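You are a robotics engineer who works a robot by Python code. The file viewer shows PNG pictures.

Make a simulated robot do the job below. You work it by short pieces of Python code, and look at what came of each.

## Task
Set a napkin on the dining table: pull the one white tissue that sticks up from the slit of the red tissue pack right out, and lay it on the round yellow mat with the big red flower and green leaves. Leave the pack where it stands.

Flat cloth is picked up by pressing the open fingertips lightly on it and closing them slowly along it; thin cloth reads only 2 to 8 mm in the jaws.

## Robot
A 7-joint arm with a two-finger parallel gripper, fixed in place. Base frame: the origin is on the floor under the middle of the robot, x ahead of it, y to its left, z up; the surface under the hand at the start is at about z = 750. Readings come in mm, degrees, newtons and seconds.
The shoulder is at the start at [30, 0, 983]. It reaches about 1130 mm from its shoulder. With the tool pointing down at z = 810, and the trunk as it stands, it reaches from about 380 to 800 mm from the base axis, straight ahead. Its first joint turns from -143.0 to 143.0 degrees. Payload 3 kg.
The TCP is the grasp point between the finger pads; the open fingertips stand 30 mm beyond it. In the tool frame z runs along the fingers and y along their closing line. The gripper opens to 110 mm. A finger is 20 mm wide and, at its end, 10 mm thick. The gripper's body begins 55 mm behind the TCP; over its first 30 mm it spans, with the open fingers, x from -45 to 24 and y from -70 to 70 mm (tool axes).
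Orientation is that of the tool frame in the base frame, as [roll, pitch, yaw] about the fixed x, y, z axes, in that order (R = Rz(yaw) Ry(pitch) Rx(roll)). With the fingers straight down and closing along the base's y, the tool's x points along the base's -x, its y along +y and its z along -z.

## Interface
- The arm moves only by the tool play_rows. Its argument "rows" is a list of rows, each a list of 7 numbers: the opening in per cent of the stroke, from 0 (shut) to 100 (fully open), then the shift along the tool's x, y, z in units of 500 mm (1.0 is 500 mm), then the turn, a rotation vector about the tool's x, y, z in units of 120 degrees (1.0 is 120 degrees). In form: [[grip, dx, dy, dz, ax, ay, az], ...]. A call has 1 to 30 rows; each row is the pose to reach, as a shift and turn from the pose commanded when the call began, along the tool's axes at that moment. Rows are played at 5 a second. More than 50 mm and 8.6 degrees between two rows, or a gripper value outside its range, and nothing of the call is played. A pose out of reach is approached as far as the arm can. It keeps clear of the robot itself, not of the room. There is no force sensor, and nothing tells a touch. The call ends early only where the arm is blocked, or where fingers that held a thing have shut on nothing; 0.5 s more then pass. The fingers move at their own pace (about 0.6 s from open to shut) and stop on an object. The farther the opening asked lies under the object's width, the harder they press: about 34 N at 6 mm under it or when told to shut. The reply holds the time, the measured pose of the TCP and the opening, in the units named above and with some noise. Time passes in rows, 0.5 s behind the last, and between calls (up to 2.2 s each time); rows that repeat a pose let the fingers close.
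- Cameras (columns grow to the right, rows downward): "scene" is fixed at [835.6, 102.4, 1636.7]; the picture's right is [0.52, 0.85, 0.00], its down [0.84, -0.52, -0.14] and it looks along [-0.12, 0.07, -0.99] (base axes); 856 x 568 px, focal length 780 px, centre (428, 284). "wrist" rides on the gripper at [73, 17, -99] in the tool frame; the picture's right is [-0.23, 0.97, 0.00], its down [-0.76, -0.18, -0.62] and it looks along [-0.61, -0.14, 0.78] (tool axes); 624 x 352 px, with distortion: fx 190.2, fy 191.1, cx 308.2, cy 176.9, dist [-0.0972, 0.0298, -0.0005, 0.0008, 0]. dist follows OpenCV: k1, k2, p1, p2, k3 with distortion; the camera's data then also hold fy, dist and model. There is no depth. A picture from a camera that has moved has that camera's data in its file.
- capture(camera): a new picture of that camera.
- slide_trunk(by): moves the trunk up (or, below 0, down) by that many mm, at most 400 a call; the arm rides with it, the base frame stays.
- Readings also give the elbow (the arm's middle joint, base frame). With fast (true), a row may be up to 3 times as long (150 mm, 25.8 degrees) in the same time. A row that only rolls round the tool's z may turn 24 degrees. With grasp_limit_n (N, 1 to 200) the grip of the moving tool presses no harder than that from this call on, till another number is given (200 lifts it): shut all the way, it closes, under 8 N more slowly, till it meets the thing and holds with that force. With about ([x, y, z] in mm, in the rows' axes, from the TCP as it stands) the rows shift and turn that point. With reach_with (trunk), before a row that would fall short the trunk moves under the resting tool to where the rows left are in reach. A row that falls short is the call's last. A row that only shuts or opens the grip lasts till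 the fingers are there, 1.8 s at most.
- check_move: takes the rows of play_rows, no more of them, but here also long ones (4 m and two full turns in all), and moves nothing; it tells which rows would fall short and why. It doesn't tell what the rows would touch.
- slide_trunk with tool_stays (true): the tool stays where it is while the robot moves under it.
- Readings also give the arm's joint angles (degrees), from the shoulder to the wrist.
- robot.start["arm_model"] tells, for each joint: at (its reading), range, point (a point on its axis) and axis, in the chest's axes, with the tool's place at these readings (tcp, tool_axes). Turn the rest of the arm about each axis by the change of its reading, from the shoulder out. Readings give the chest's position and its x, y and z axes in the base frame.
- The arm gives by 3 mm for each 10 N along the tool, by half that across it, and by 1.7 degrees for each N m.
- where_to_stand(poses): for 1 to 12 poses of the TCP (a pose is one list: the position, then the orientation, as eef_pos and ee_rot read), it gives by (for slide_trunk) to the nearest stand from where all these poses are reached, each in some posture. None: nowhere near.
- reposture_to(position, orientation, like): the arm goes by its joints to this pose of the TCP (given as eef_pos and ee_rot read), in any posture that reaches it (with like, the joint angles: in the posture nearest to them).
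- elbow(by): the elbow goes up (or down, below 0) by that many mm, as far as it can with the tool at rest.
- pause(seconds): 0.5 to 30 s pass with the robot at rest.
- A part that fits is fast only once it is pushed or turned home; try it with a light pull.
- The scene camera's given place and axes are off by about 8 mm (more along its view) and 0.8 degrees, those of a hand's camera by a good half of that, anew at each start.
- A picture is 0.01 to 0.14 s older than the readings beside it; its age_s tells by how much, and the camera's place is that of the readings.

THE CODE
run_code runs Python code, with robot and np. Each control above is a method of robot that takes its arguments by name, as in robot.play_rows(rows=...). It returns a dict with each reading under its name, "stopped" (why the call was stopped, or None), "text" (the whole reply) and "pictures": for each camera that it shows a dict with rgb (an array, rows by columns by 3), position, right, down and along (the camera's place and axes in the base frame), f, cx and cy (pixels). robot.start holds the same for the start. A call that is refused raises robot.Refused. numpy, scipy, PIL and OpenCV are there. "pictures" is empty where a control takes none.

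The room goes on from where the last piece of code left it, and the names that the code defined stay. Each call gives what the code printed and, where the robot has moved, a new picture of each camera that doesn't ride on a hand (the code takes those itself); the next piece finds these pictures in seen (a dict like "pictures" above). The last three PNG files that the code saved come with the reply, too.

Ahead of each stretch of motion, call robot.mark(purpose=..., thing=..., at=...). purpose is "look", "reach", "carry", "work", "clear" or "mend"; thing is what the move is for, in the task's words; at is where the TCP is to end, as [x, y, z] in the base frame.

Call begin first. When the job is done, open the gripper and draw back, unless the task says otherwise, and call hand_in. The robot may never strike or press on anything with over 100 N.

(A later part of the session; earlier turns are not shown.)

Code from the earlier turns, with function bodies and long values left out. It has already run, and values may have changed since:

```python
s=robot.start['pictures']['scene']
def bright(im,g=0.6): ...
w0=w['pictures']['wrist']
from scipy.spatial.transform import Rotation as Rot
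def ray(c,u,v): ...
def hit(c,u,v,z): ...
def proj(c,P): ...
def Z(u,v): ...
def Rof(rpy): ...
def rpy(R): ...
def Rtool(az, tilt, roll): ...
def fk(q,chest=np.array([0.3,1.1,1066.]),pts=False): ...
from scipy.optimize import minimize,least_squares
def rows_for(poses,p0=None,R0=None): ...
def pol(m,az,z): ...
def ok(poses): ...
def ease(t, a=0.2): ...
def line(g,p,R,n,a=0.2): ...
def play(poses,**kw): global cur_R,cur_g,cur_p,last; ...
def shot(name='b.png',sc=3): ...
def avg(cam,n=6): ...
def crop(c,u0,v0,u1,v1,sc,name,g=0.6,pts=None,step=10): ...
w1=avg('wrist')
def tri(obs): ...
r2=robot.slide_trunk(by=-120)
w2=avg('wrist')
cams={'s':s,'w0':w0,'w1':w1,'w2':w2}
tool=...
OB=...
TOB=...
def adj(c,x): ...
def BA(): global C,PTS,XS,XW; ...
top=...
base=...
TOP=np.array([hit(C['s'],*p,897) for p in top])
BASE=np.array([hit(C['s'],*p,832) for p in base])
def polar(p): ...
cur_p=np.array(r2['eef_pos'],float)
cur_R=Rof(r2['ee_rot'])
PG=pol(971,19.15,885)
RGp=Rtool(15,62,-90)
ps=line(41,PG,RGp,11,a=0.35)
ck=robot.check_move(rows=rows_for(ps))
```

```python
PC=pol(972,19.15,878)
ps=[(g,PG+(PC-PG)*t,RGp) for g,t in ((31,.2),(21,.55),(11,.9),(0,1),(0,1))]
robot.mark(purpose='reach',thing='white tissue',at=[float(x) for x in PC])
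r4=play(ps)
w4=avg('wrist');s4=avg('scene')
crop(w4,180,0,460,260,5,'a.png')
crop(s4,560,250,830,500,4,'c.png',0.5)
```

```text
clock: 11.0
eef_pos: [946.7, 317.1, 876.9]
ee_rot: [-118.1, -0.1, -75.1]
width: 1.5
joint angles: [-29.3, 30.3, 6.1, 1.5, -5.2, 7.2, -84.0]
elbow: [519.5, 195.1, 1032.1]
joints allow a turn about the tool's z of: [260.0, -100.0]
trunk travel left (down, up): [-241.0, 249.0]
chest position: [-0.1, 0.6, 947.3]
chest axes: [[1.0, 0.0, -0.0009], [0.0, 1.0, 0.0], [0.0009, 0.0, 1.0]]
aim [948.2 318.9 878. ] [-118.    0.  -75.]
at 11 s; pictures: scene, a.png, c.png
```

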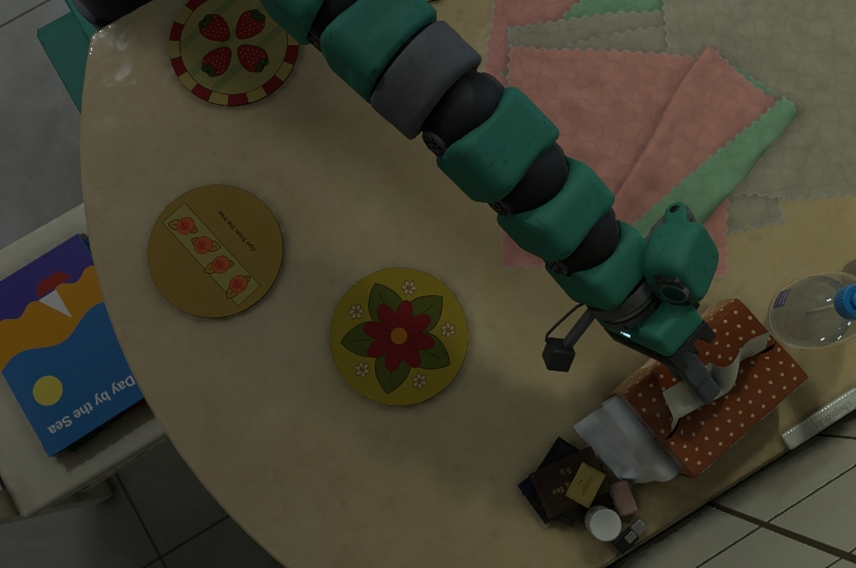

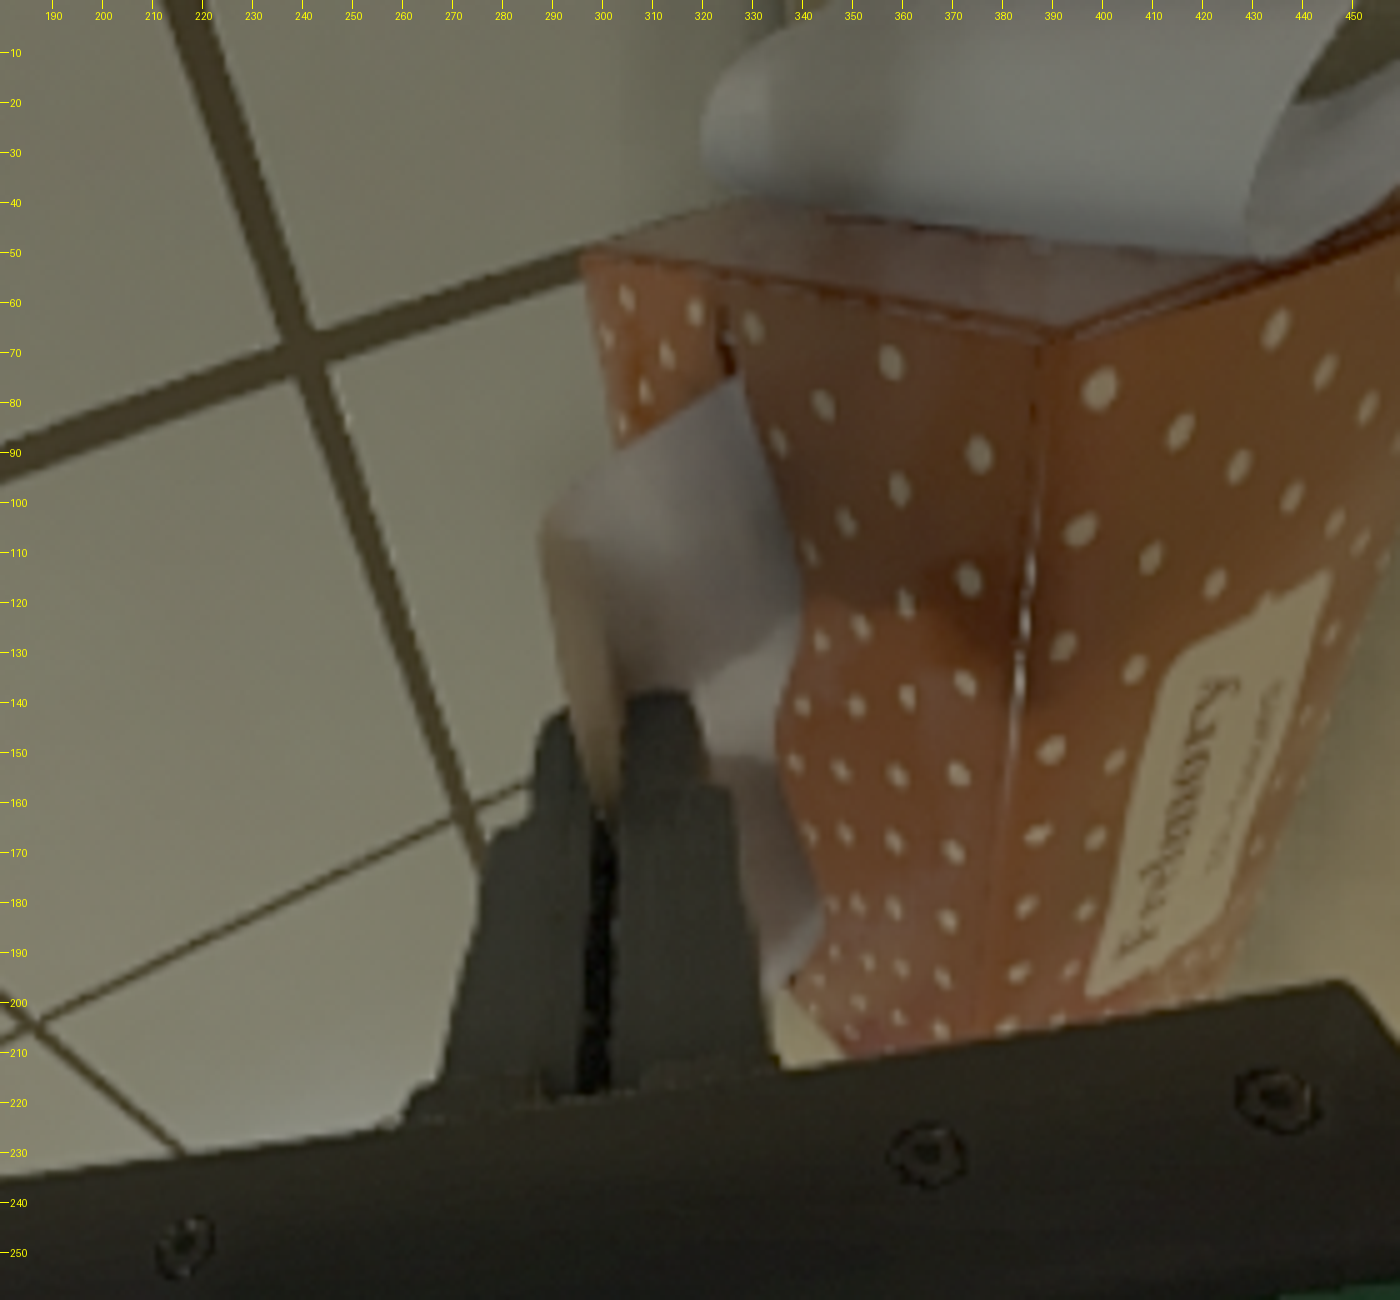

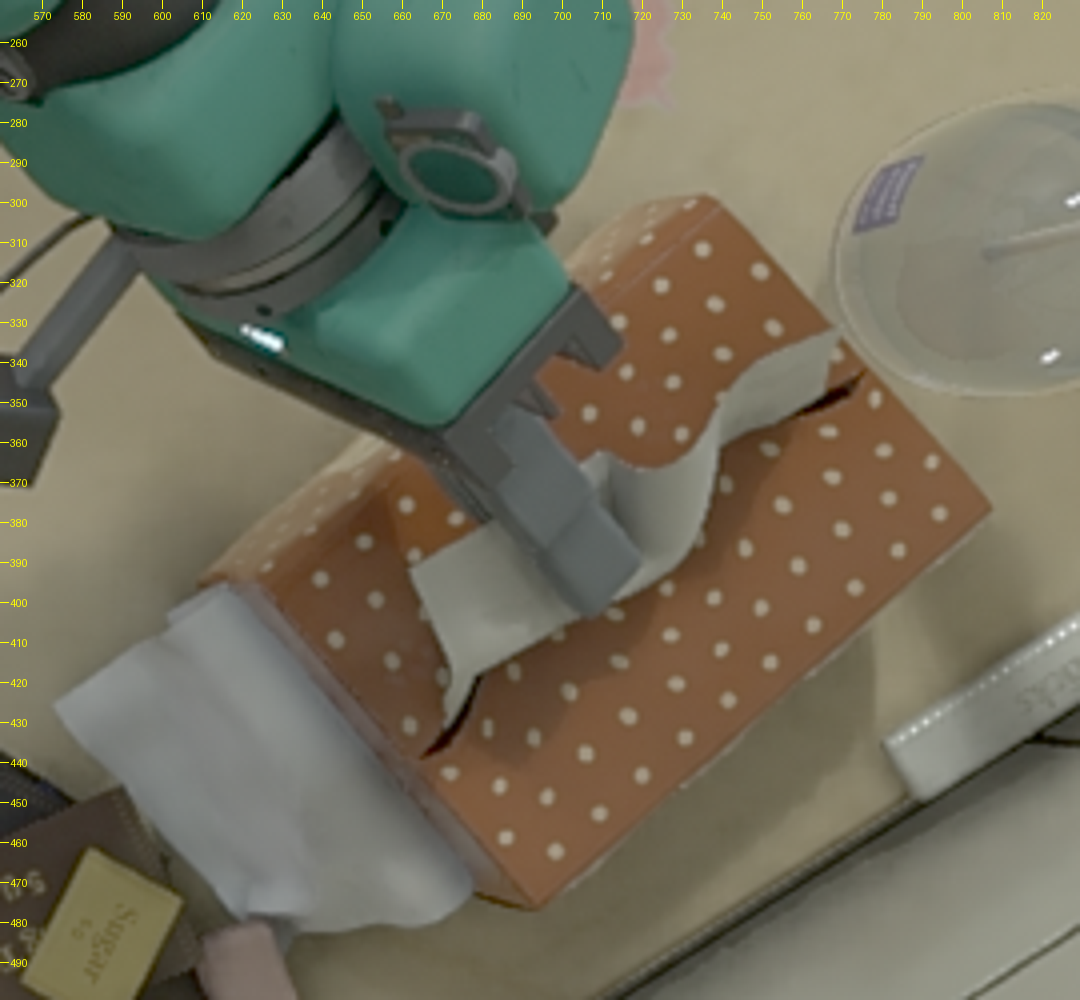

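```python
PU=pol(942,19.4,995);RU=Rtool(15,57,-90)
ps=line(0,PU,RU,13,a=0.25)
ck=robot.check_move(rows=rows_for(ps));print(ck['text'])
if 'every row' in ck['text']:
    robot.mark(purpose='work',thing='white tissue',at=[float(x) for x in PU])
    r5=play(ps)
    w5=avg('wrist');s5=avg('scene')
    crop(w5,180,0,560,260,4,'a.png')
    crop(s5,560,250,830,500,4,'c.png',0.5)
```

```text
every row is in reach
clock: 14.4
eef_pos: [919.1, 312.6, 993.5]
ee_rot: [-123.1, -0.3, -75.0]
width: 1.5
joint angles: [-31.0, 25.3, 6.9, 3.1, -7.3, 11.5, -85.6]
elbow: [501.5, 192.8, 1138.2]
joints allow a turn about the tool's z of: [260.0, -100.0]
trunk travel left (down, up): [-241.0, 249.0]
chest position: [0.4, 0.9, 946.2]
chest axes: [[1.0, 0.0, -0.0008], [0.0, 1.0, -0.0001], [0.0008, 0.0001, 1.0]]
aim [918.5 312.9 995. ] [-123.    0.  -75.]
at 15 s; pictures: scene, a.png, c.png
```

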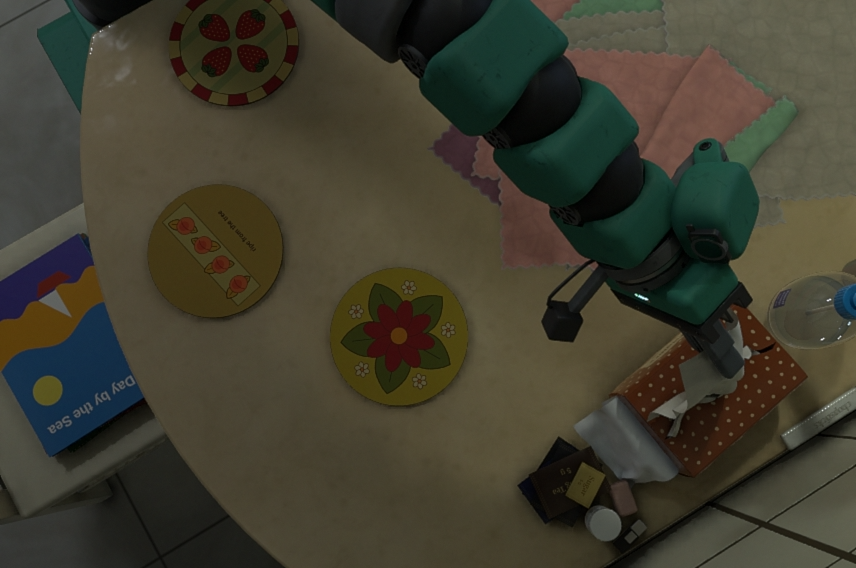

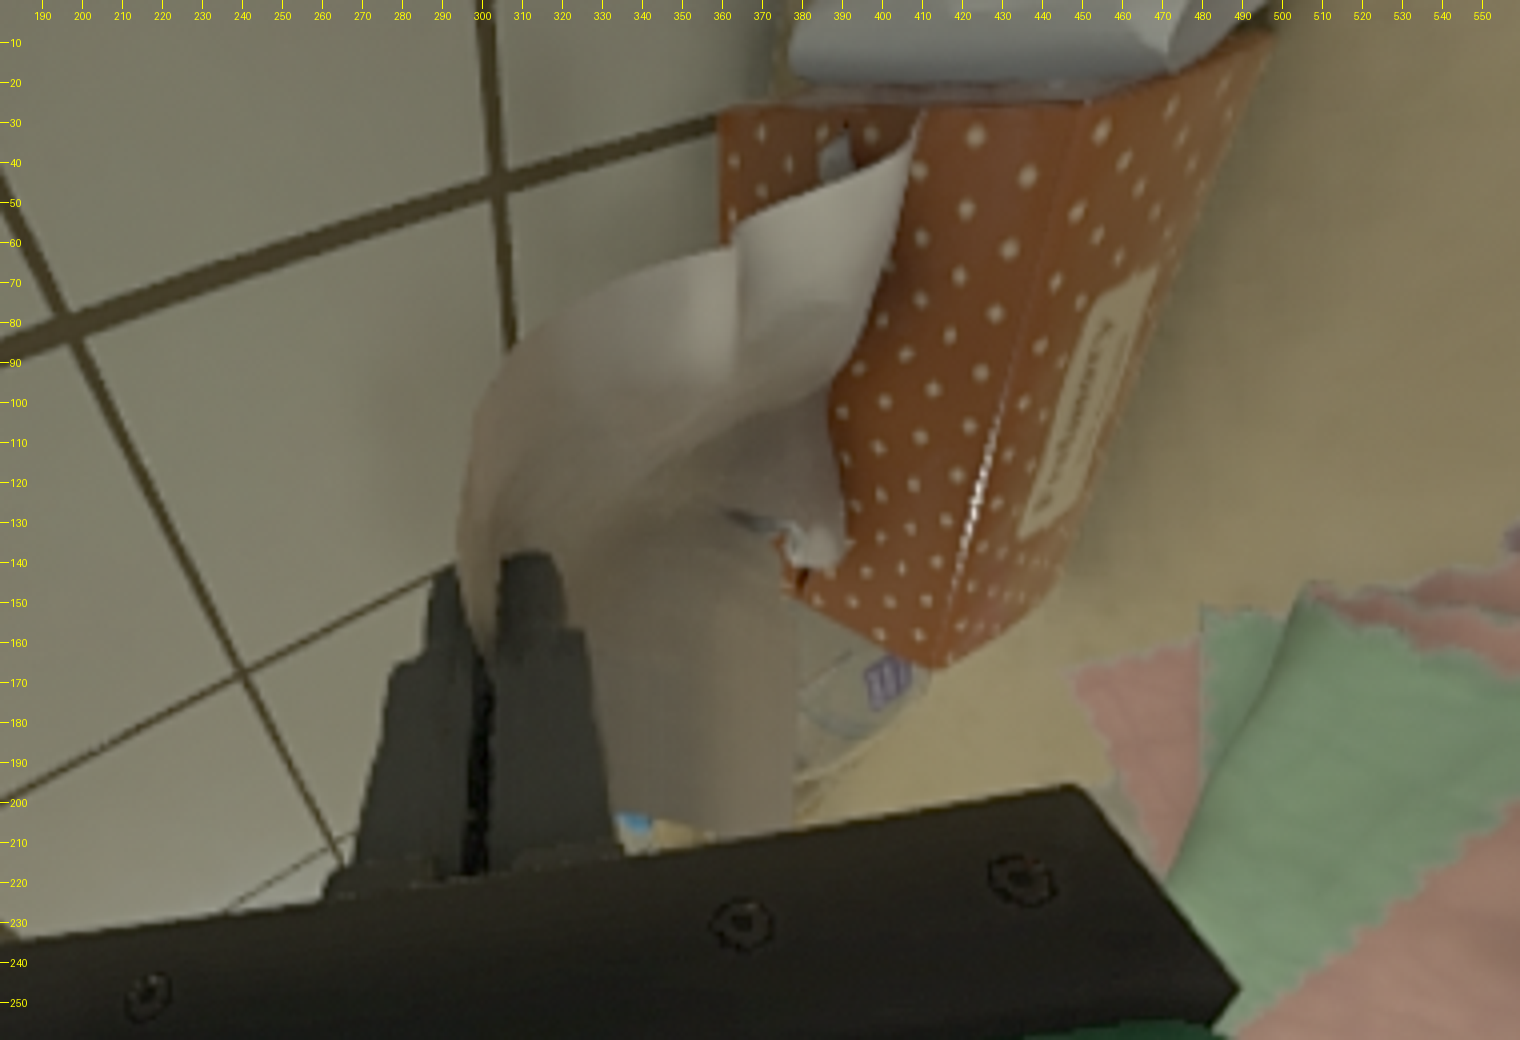

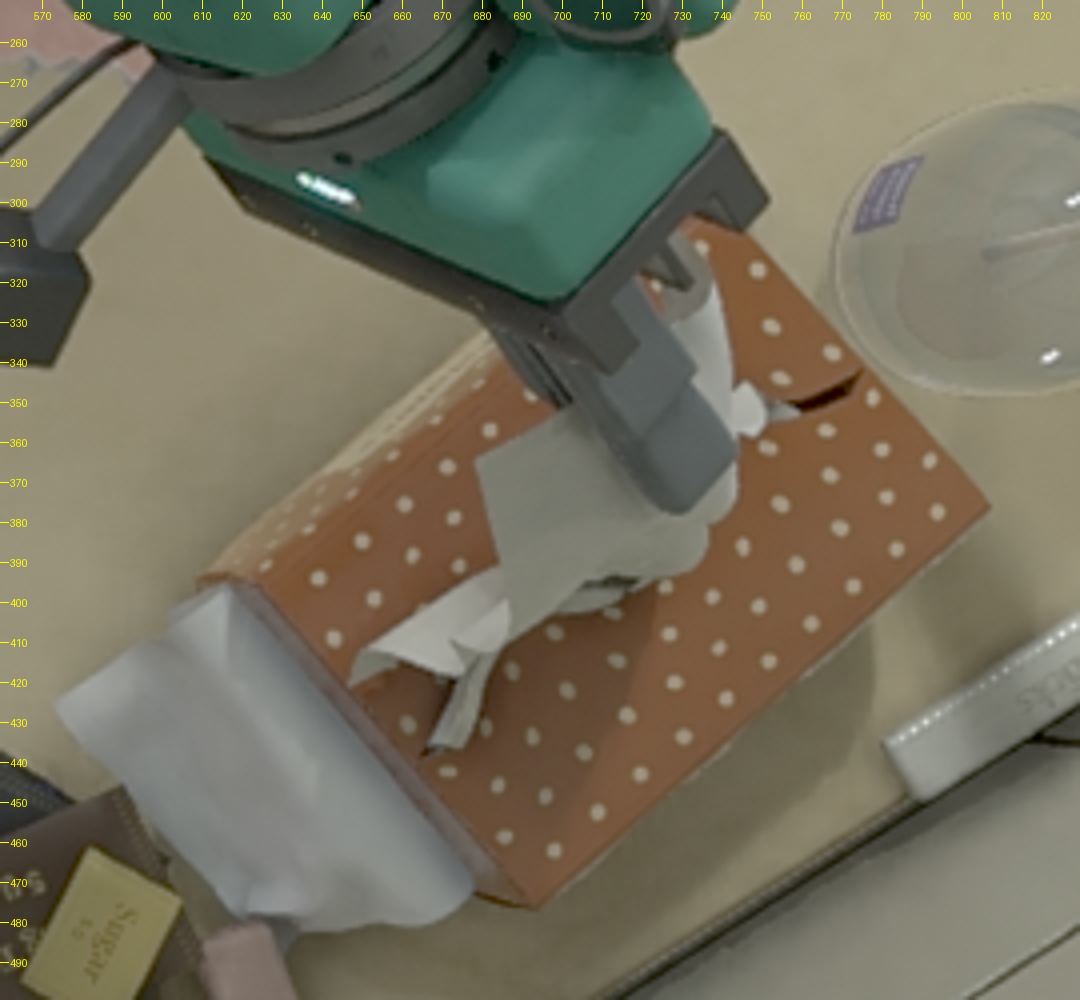

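```python
PU2=pol(895,19.0,1050);RU2=Rtool(14,46,-90)
ps=line(0,PU2,RU2,7,a=0.3)
ck=robot.check_move(rows=rows_for(ps));print(ck['text'])
if 'every row' in ck['text']:
    robot.mark(purpose='work',thing='white tissue',at=[float(x) for x in PU2])
    r6=play(ps)
    w6=avg('wrist');s6=avg('scene')
    crop(w6,180,0,560,260,4,'a.png')
    crop(s6,560,230,830,480,4,'c.png',0.5)
```

```text
every row is in reach
clock: 16.8
eef_pos: [876.7, 292.0, 1047.0]
ee_rot: [-133.7, -0.2, -76.2]
width: 1.5
joint angles: [-30.1, 22.9, 6.2, 2.6, -8.2, 18.2, -85.3]
elbow: [478.0, 182.3, 1199.4]
joints allow a turn about the tool's z of: [260.0, -90.0]
trunk travel left (down, up): [-241.0, 249.0]
chest position: [0.6, 0.9, 946.2]
chest axes: [[1.0, 0.0, -0.001], [0.0, 1.0, -0.0001], [0.001, 0.0001, 1.0]]
aim [ 876.2  291.4 1050. ] [-134.    0.  -76.]
at 17 s; pictures: scene, a.png, c.png
```

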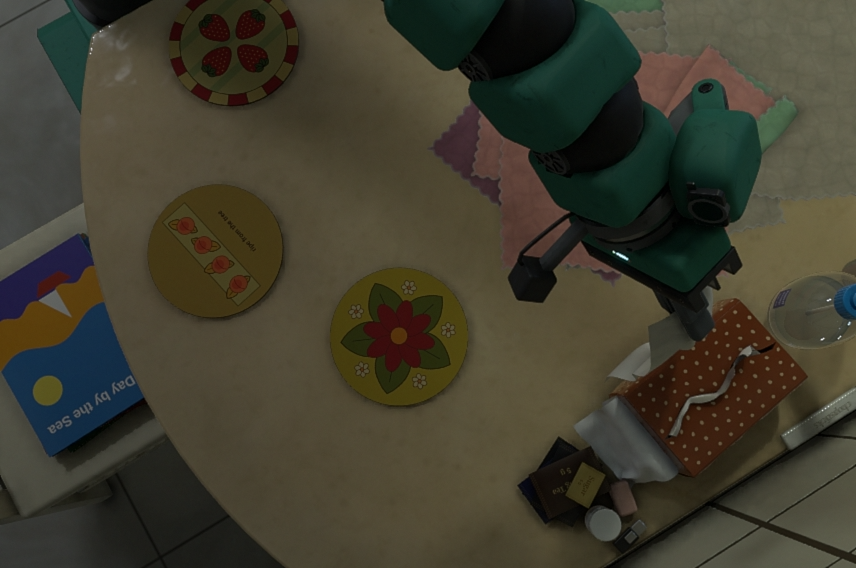

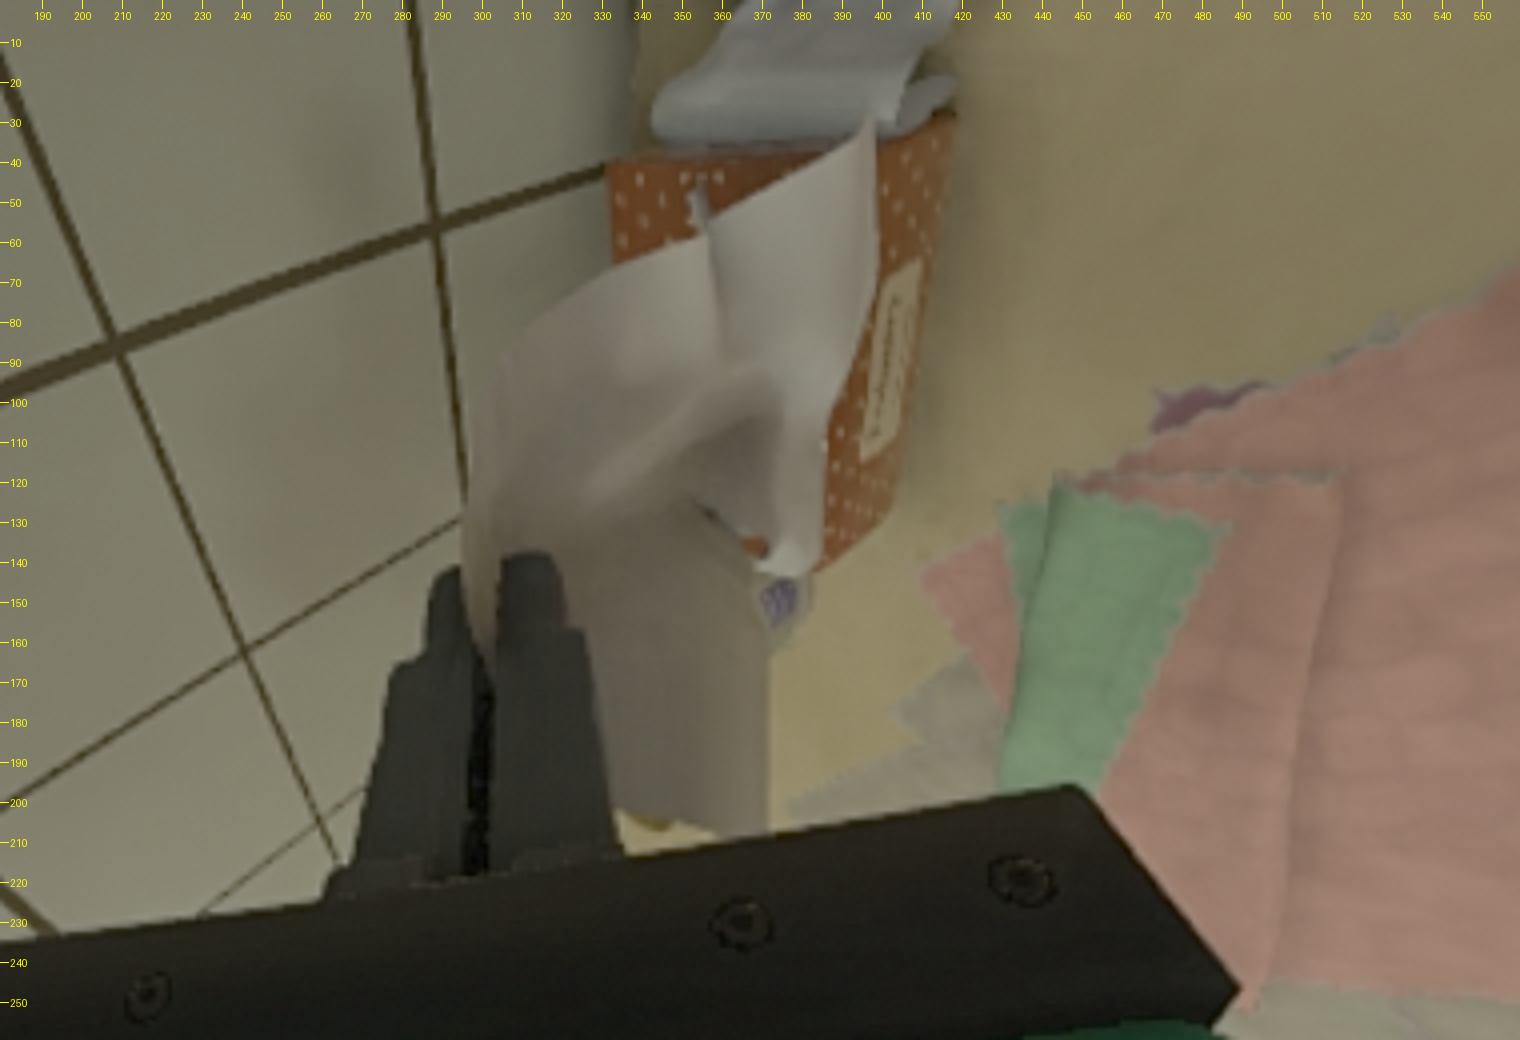

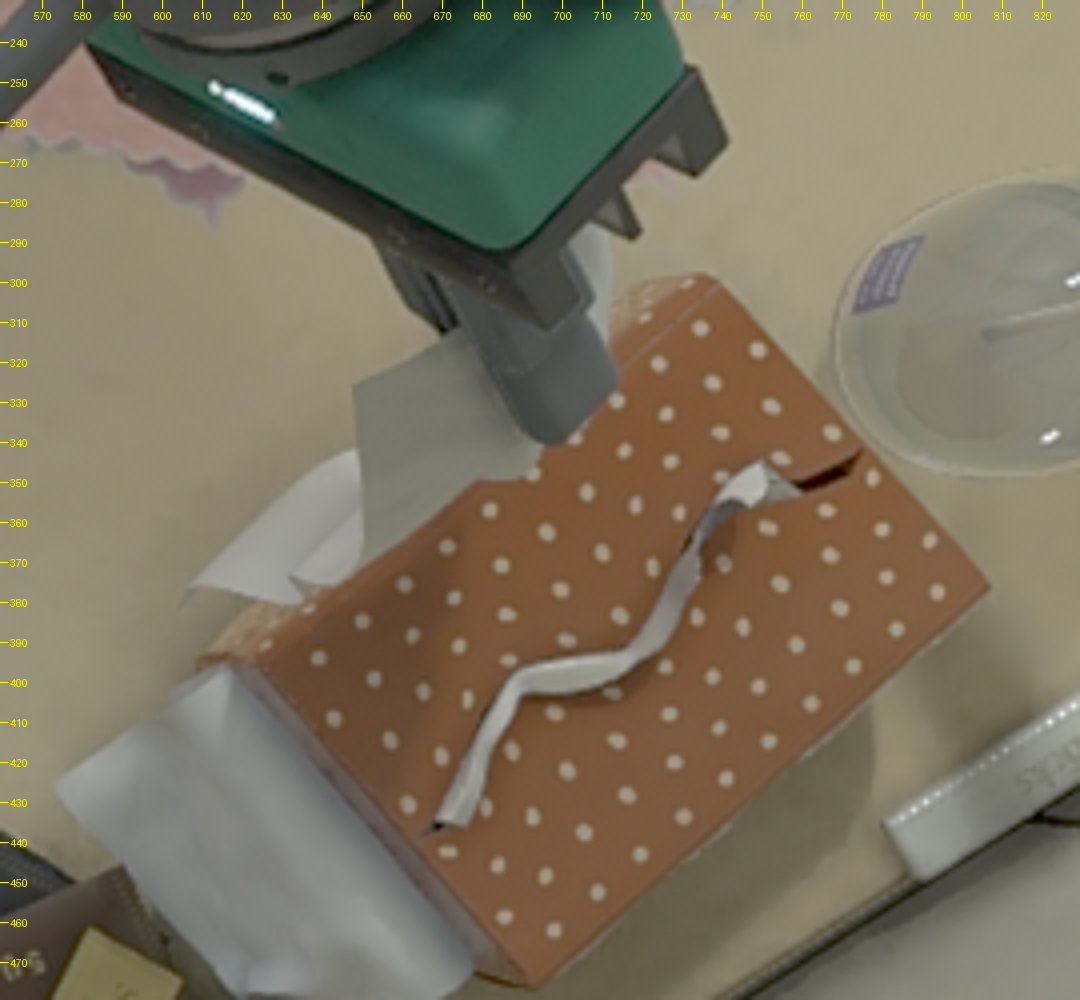

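```python
cw6=adj(w6,XW);cs=C['s']
tp=np.array(r6['eef_pos']);tR=Rof(r6['ee_rot']);print('tip',tp+30*tR[:,2])
for n,a,b in [('botnear',(604.5,381.5),(397,27)),('crease',(636,381),(357,54)),('crease2',(631,373),(356,58)),('topnear',(647.5,326),(300,160)),('shoulder',(650,368),(306,87))]:
    print(n,tri([(cs,*a),(cw6,*b)]))
cw5=adj(w5,XW)
print('5 botnear',tri([(cs,646,421),(cw5,410,27)]))
print('5 slit bit',tri([(cs,675,436),(cw5,384,38)]), tri([(cs,747,345),(cw5,383,141)]))
w6b=avg('wrist',12);s6b=avg('scene',12)
def stretch(c,u0,v0,u1,v1,sc,name):
    a=c['rgb'][v0:v1,u0:u1].astype(float);lo,hi=np.percentile(a,[1,99.8])
    c2={'rgb':np.clip((c['rgb']-lo)/(hi-lo),0,1)*255};crop(c2,u0,v0,u1,v1,sc,name,g=0.9)
stretch(w6b,280,15,420,215,6,'a.png');stretch(s6b,590,310,790,450,7,'b.png');stretch(w5,280,15,420,215,6,'c.png')
```

```text
tip [ 897.8  297.1 1026.3]
botnear (array([906.9, 237.9, 891.5]), [[-0.5, 0.3], [-0.2, 0.6]])
crease (array([916.4, 252.8, 940.7]), [[-0.3, 0.3], [-0.0, 0.5]])
crease2 (array([906.4, 250. , 957. ]), [[0.3, -0.2], [0.0, -0.5]])
topnear (array([ 868.5,  260.9, 1060.8]), [[2.0, -8.5], [-5.8, -12.1]])
shoulder (array([ 904.2,  252.7, 1017.4]), [[1.3, -1.6], [-0.4, -2.6]])
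5 botnear (array([966.5, 262.6, 841. ]), [[0.6, -0.4], [0.3, -1.0]])
5 slit bit (array([994.4, 278.1, 839.3]), [[-0.5, 0.5], [-0.1, 0.8]]) (array([955.1, 387. , 852.1]), [[-0.1, 0.9], [0.2, 0.6]])
at 17 s; pictures: a.png, b.png, c.png
```

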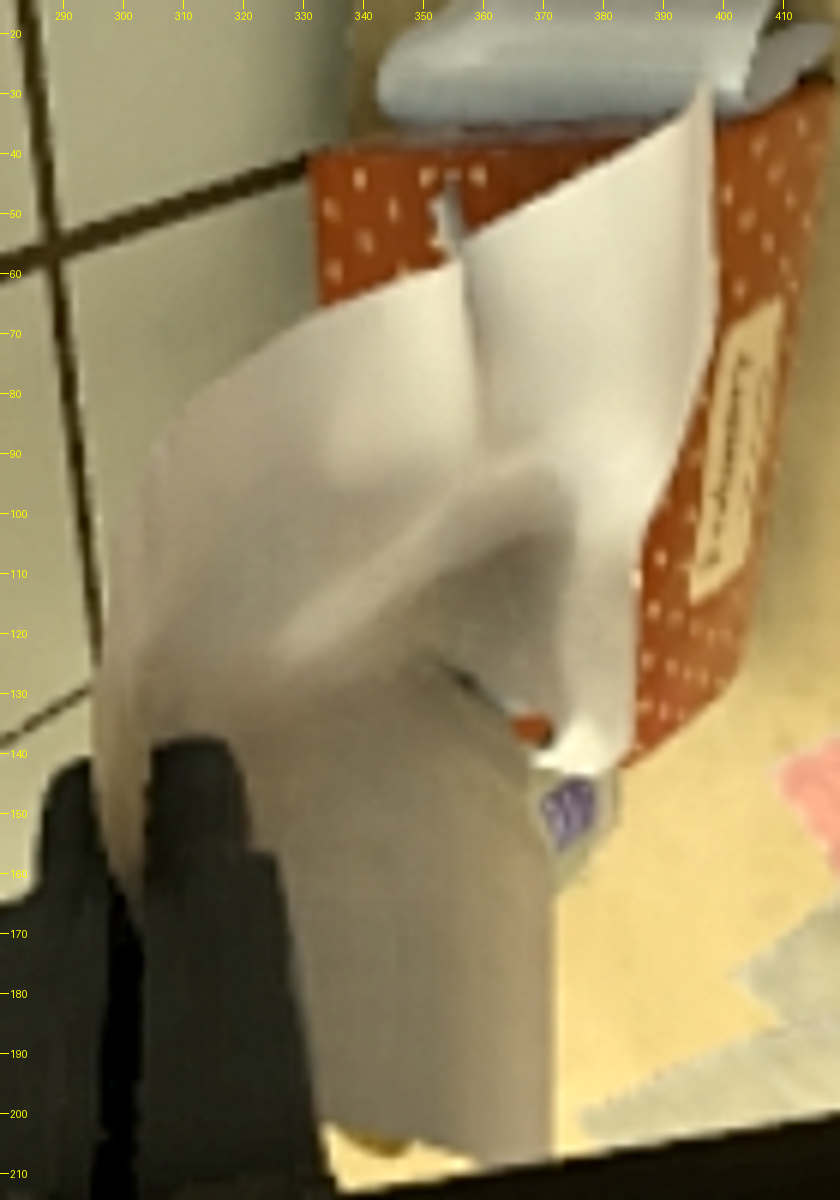

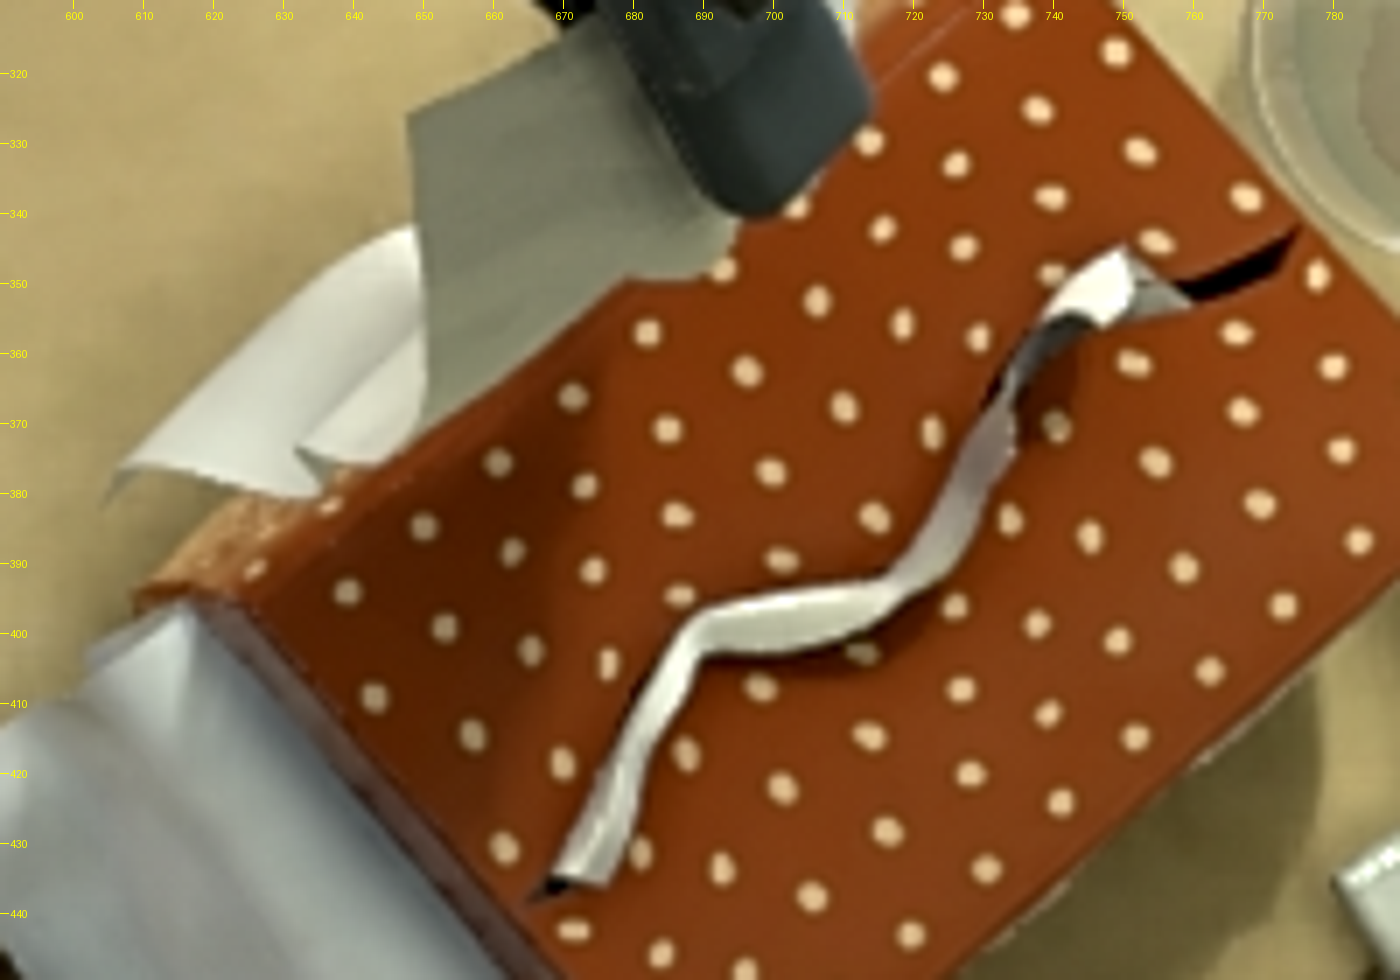

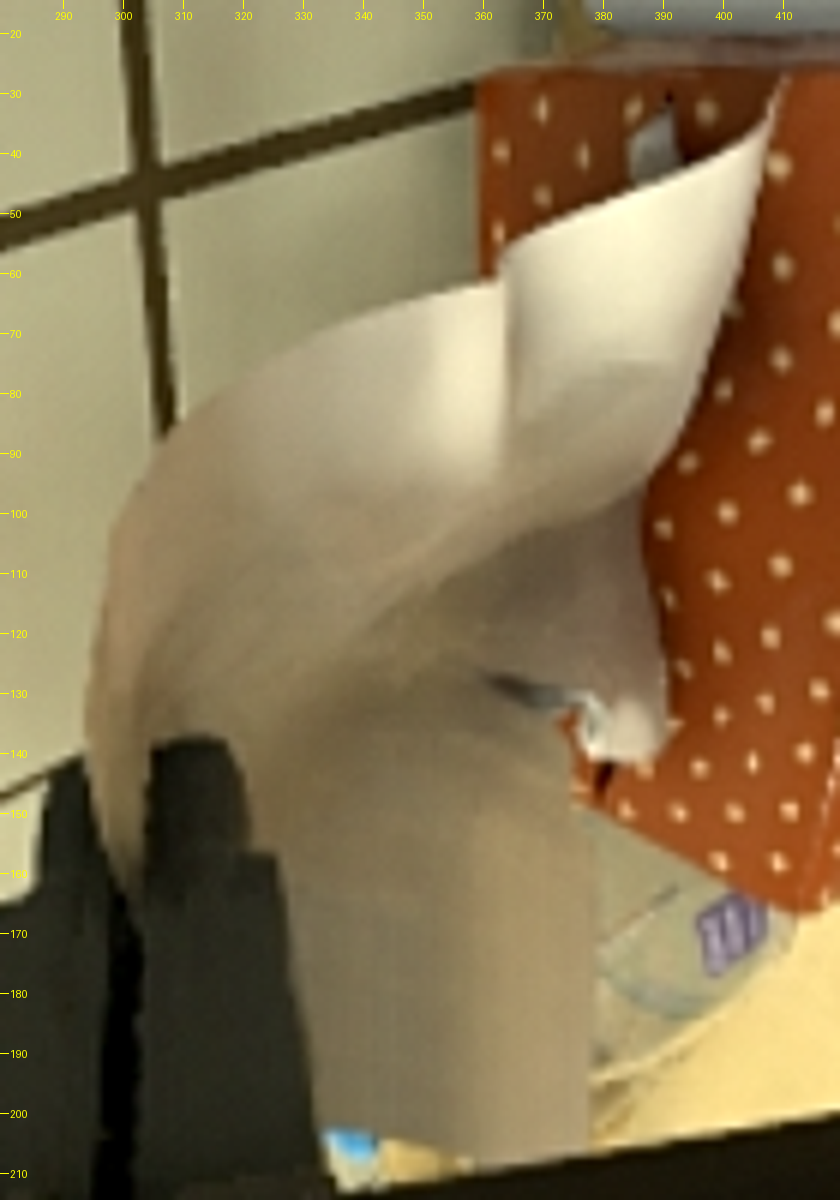

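```python
from scipy.interpolate import CubicSpline
print([hit(cs,*p,755) for p in [(573,426),(560,437),(518,486)]])
MAT=hit(cs,399,336,753)
tip0=cur_p+30*cur_R[:,2]
WP=np.array([tip0,(878,205,997),(868,132,948),(852,108,900),(800,99,857),(752,90,820),(725,84,798)],float)
d=np.r_[0,np.cumsum(np.linalg.norm(np.diff(WP,axis=0),axis=1))];sp=CubicSpline(d/d[-1],WP,bc_type='natural')
n=22;ps=[]
for i in range(1,n+1):
    t=ease(i/n,0.2);R=Rtool(14+(7-14)*min(1,t/0.55),46+(30-46)*t,-90)
    ps.append((0,sp(t)-30*R[:,2],R))
def ik(p,R,q0,ch=np.array([0.3,1,946.5])):
    f=lambda q:np.r_[(fk(q,ch)[0]-p),3*Rot.from_matrix(fk(q,ch)[1].T@R).as_rotvec(degrees=True),0.02*(q-q0)]
    return least_squares(f,q0).x
q=np.array(r6['joint angles'])
print(ik(ps[-1][1],ps[-1][2],np.array([-12,20,3,20,-3,8,-88.])))
print(ik(np.array([684,68,795.]),Rtool(7,28,-90),np.array([-12,20,3,20,-3,8,-88.])))
ck=robot.check_move(rows=rows_for(ps+[(0,np.array([684,68,795.]),Rtool(7,28,-90))]));print(ck['text'])
if 'every row' in ck['text']:
    robot.mark(purpose='carry',thing='white tissue',at=[float(x) for x in ps[-1][1]])
    r7=play(ps)
    w7=avg('wrist');s7=avg('scene')
    crop(w7,80,0,560,260,3,'a.png',step=20)
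    crop(s7,280,220,560,470,4,'c.png',0.5)
```

```text
[array([943. , 207.2, 755. ]), array([945.6, 188.3, 755. ]), array([966.4, 120. , 755. ])]
[ -8.9  17.3   2.5  19.6  -4.9   6.6 -88.7]
[ -8.2  17.8   3.1  20.7  -5.5   5.2 -89.8]
every row is in reach
clock: 22.0
eef_pos: [707.8, 84.1, 823.4]
ee_rot: [-150.0, -0.2, -83.3]
width: 1.5
joint angles: [-10.3, 15.4, 3.7, 23.4, -21.2, 3.4, -73.3]
elbow: [447.2, 41.2, 1214.6]
joints allow a turn about the tool's z of: [300.0, -120.0]
trunk travel left (down, up): [-241.0, 249.0]
chest position: [0.3, 0.8, 946.2]
chest axes: [[1.0, 0.0, -0.0006], [0.0, 1.0, 0.0], [0.0006, 0.0, 1.0]]
aim [710.1  82.2 824. ] [-150.   -0.  -83.]
at 22 s; pictures: scene, a.png, c.png
```

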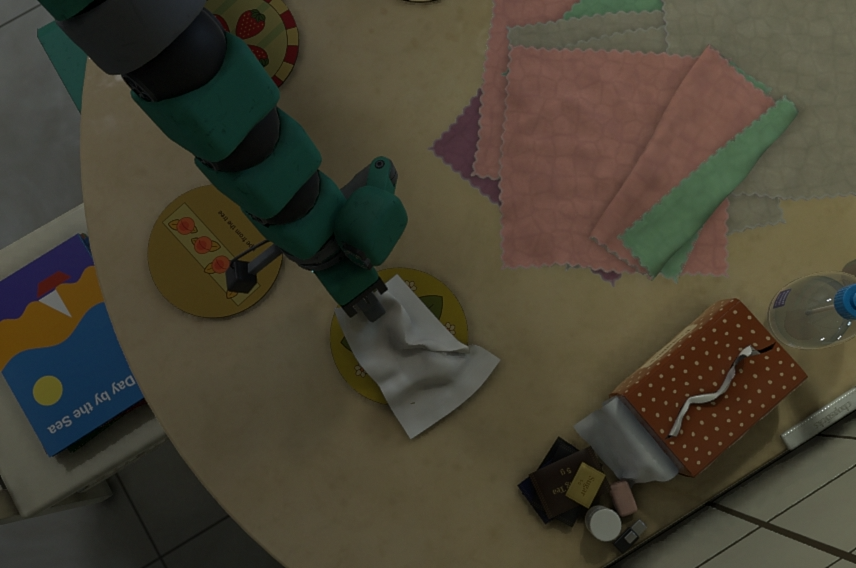

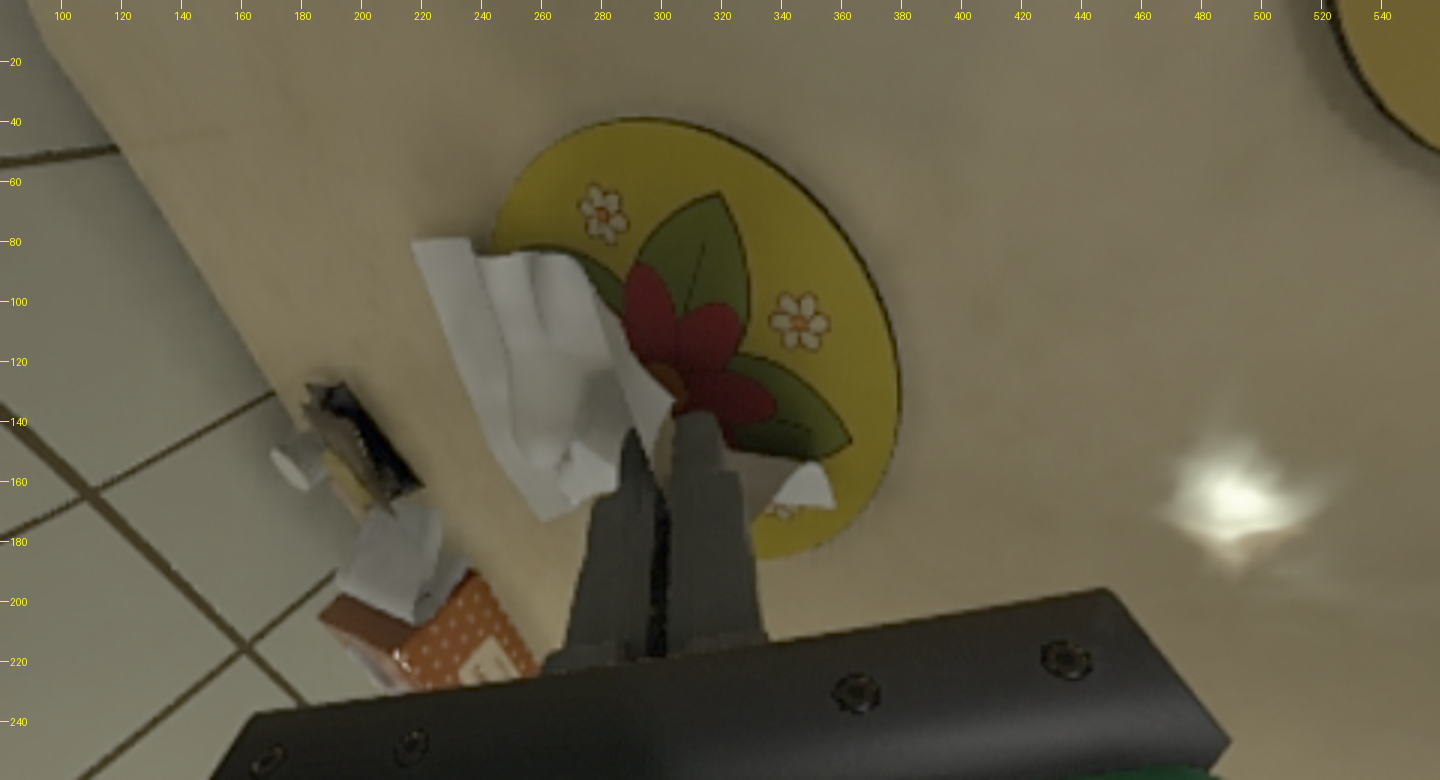

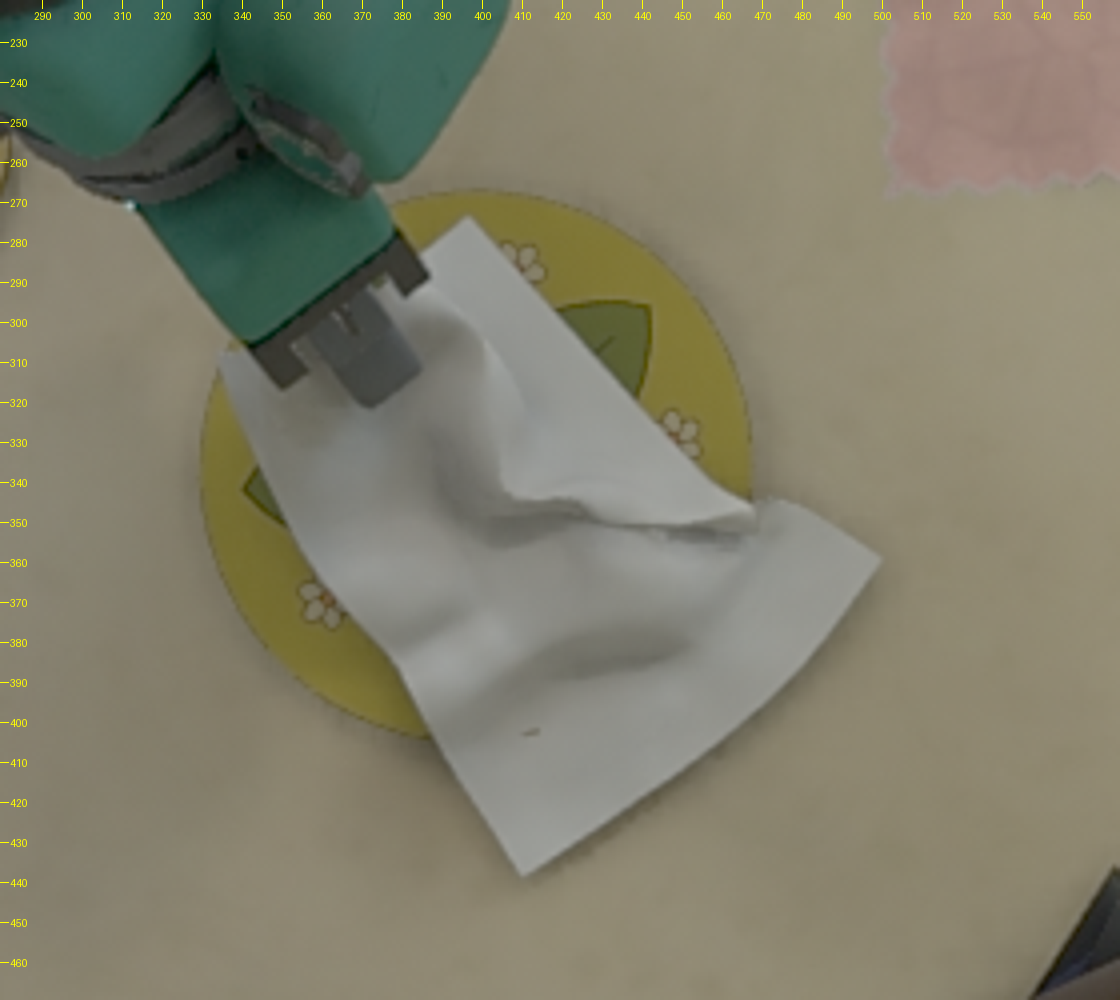

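```python
cw7=adj(w7,XW)
print(MAT)
print(tri([(cs,410,439),(cw7,216,80)]),tri([(cs,500,359),(cw7,260,173)]),tri([(cs,396.5,273),(cw7,358,169)]),hit(cs,334,308,818))
print('flower',tri([(cs,361,370),(cw7,280,71)]))
print('matc',hit(cw7,299,129,754))
tp=np.array(r7['eef_pos']);tR=Rof(r7['ee_rot']);print('tip',tp+30*tR[:,2])
```

```text
[755.6  93.2 753. ]
(array([860.6,  44.5, 757. ]), [[0.0, 0.0], [-0.0, 0.0]]) (array([837.9, 176.5, 759.8]), [[-0.1, 0.5], [0.2, 0.3]]) (array([692. , 128.2, 755.2]), [[-0.0, -0.1], [-0.2, -0.1]]) [699.9  49.8 818. ]
flower (array([766.3,  37.1, 756. ]), [[0.2, -0.2], [-0.2, -0.4]])
matc [757.4  94.5 754. ]
tip [722.7  85.8 797.4]
at 22 s; pictures: none, as the robot has not moved
```

```python
RF=Rtool(7,22,-90);PF=np.array([690,77,769.])-30*RF[:,2]
ps=line(0,PF,RF,6,a=0.3)
ck=robot.check_move(rows=rows_for(ps));print(ck['text'])
if 'every row' in ck['text']:
    robot.mark(purpose='carry',thing='white tissue',at=[float(x) for x in PF])
    r8=play(ps)
    w8=avg('wrist');s8=avg('scene')
    crop(w8,80,0,560,260,3,'a.png',step=20)
    crop(s8,280,220,560,470,4,'c.png',0.5)
```

```text
every row is in reach
clock: 23.9
eef_pos: [676.7, 76.0, 795.5]
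ee_rot: [-157.9, -0.3, -83.1]
width: 1.5
joint angles: [-12.1, 15.8, 6.1, 23.4, -22.0, 5.8, -75.7]
elbow: [447.5, 36.7, 1207.4]
joints allow a turn about the tool's z of: [290.0, -110.0]
trunk travel left (down, up): [-241.0, 249.0]
chest position: [0.3, 0.8, 946.2]
chest axes: [[1.0, 0.0, -0.0007], [0.0, 1.0, 0.0], [0.0007, 0.0, 1.0]]
aim [678.8  75.6 796.8] [-158.    0.  -83.]
at 24 s; pictures: scene, a.png, c.png
```

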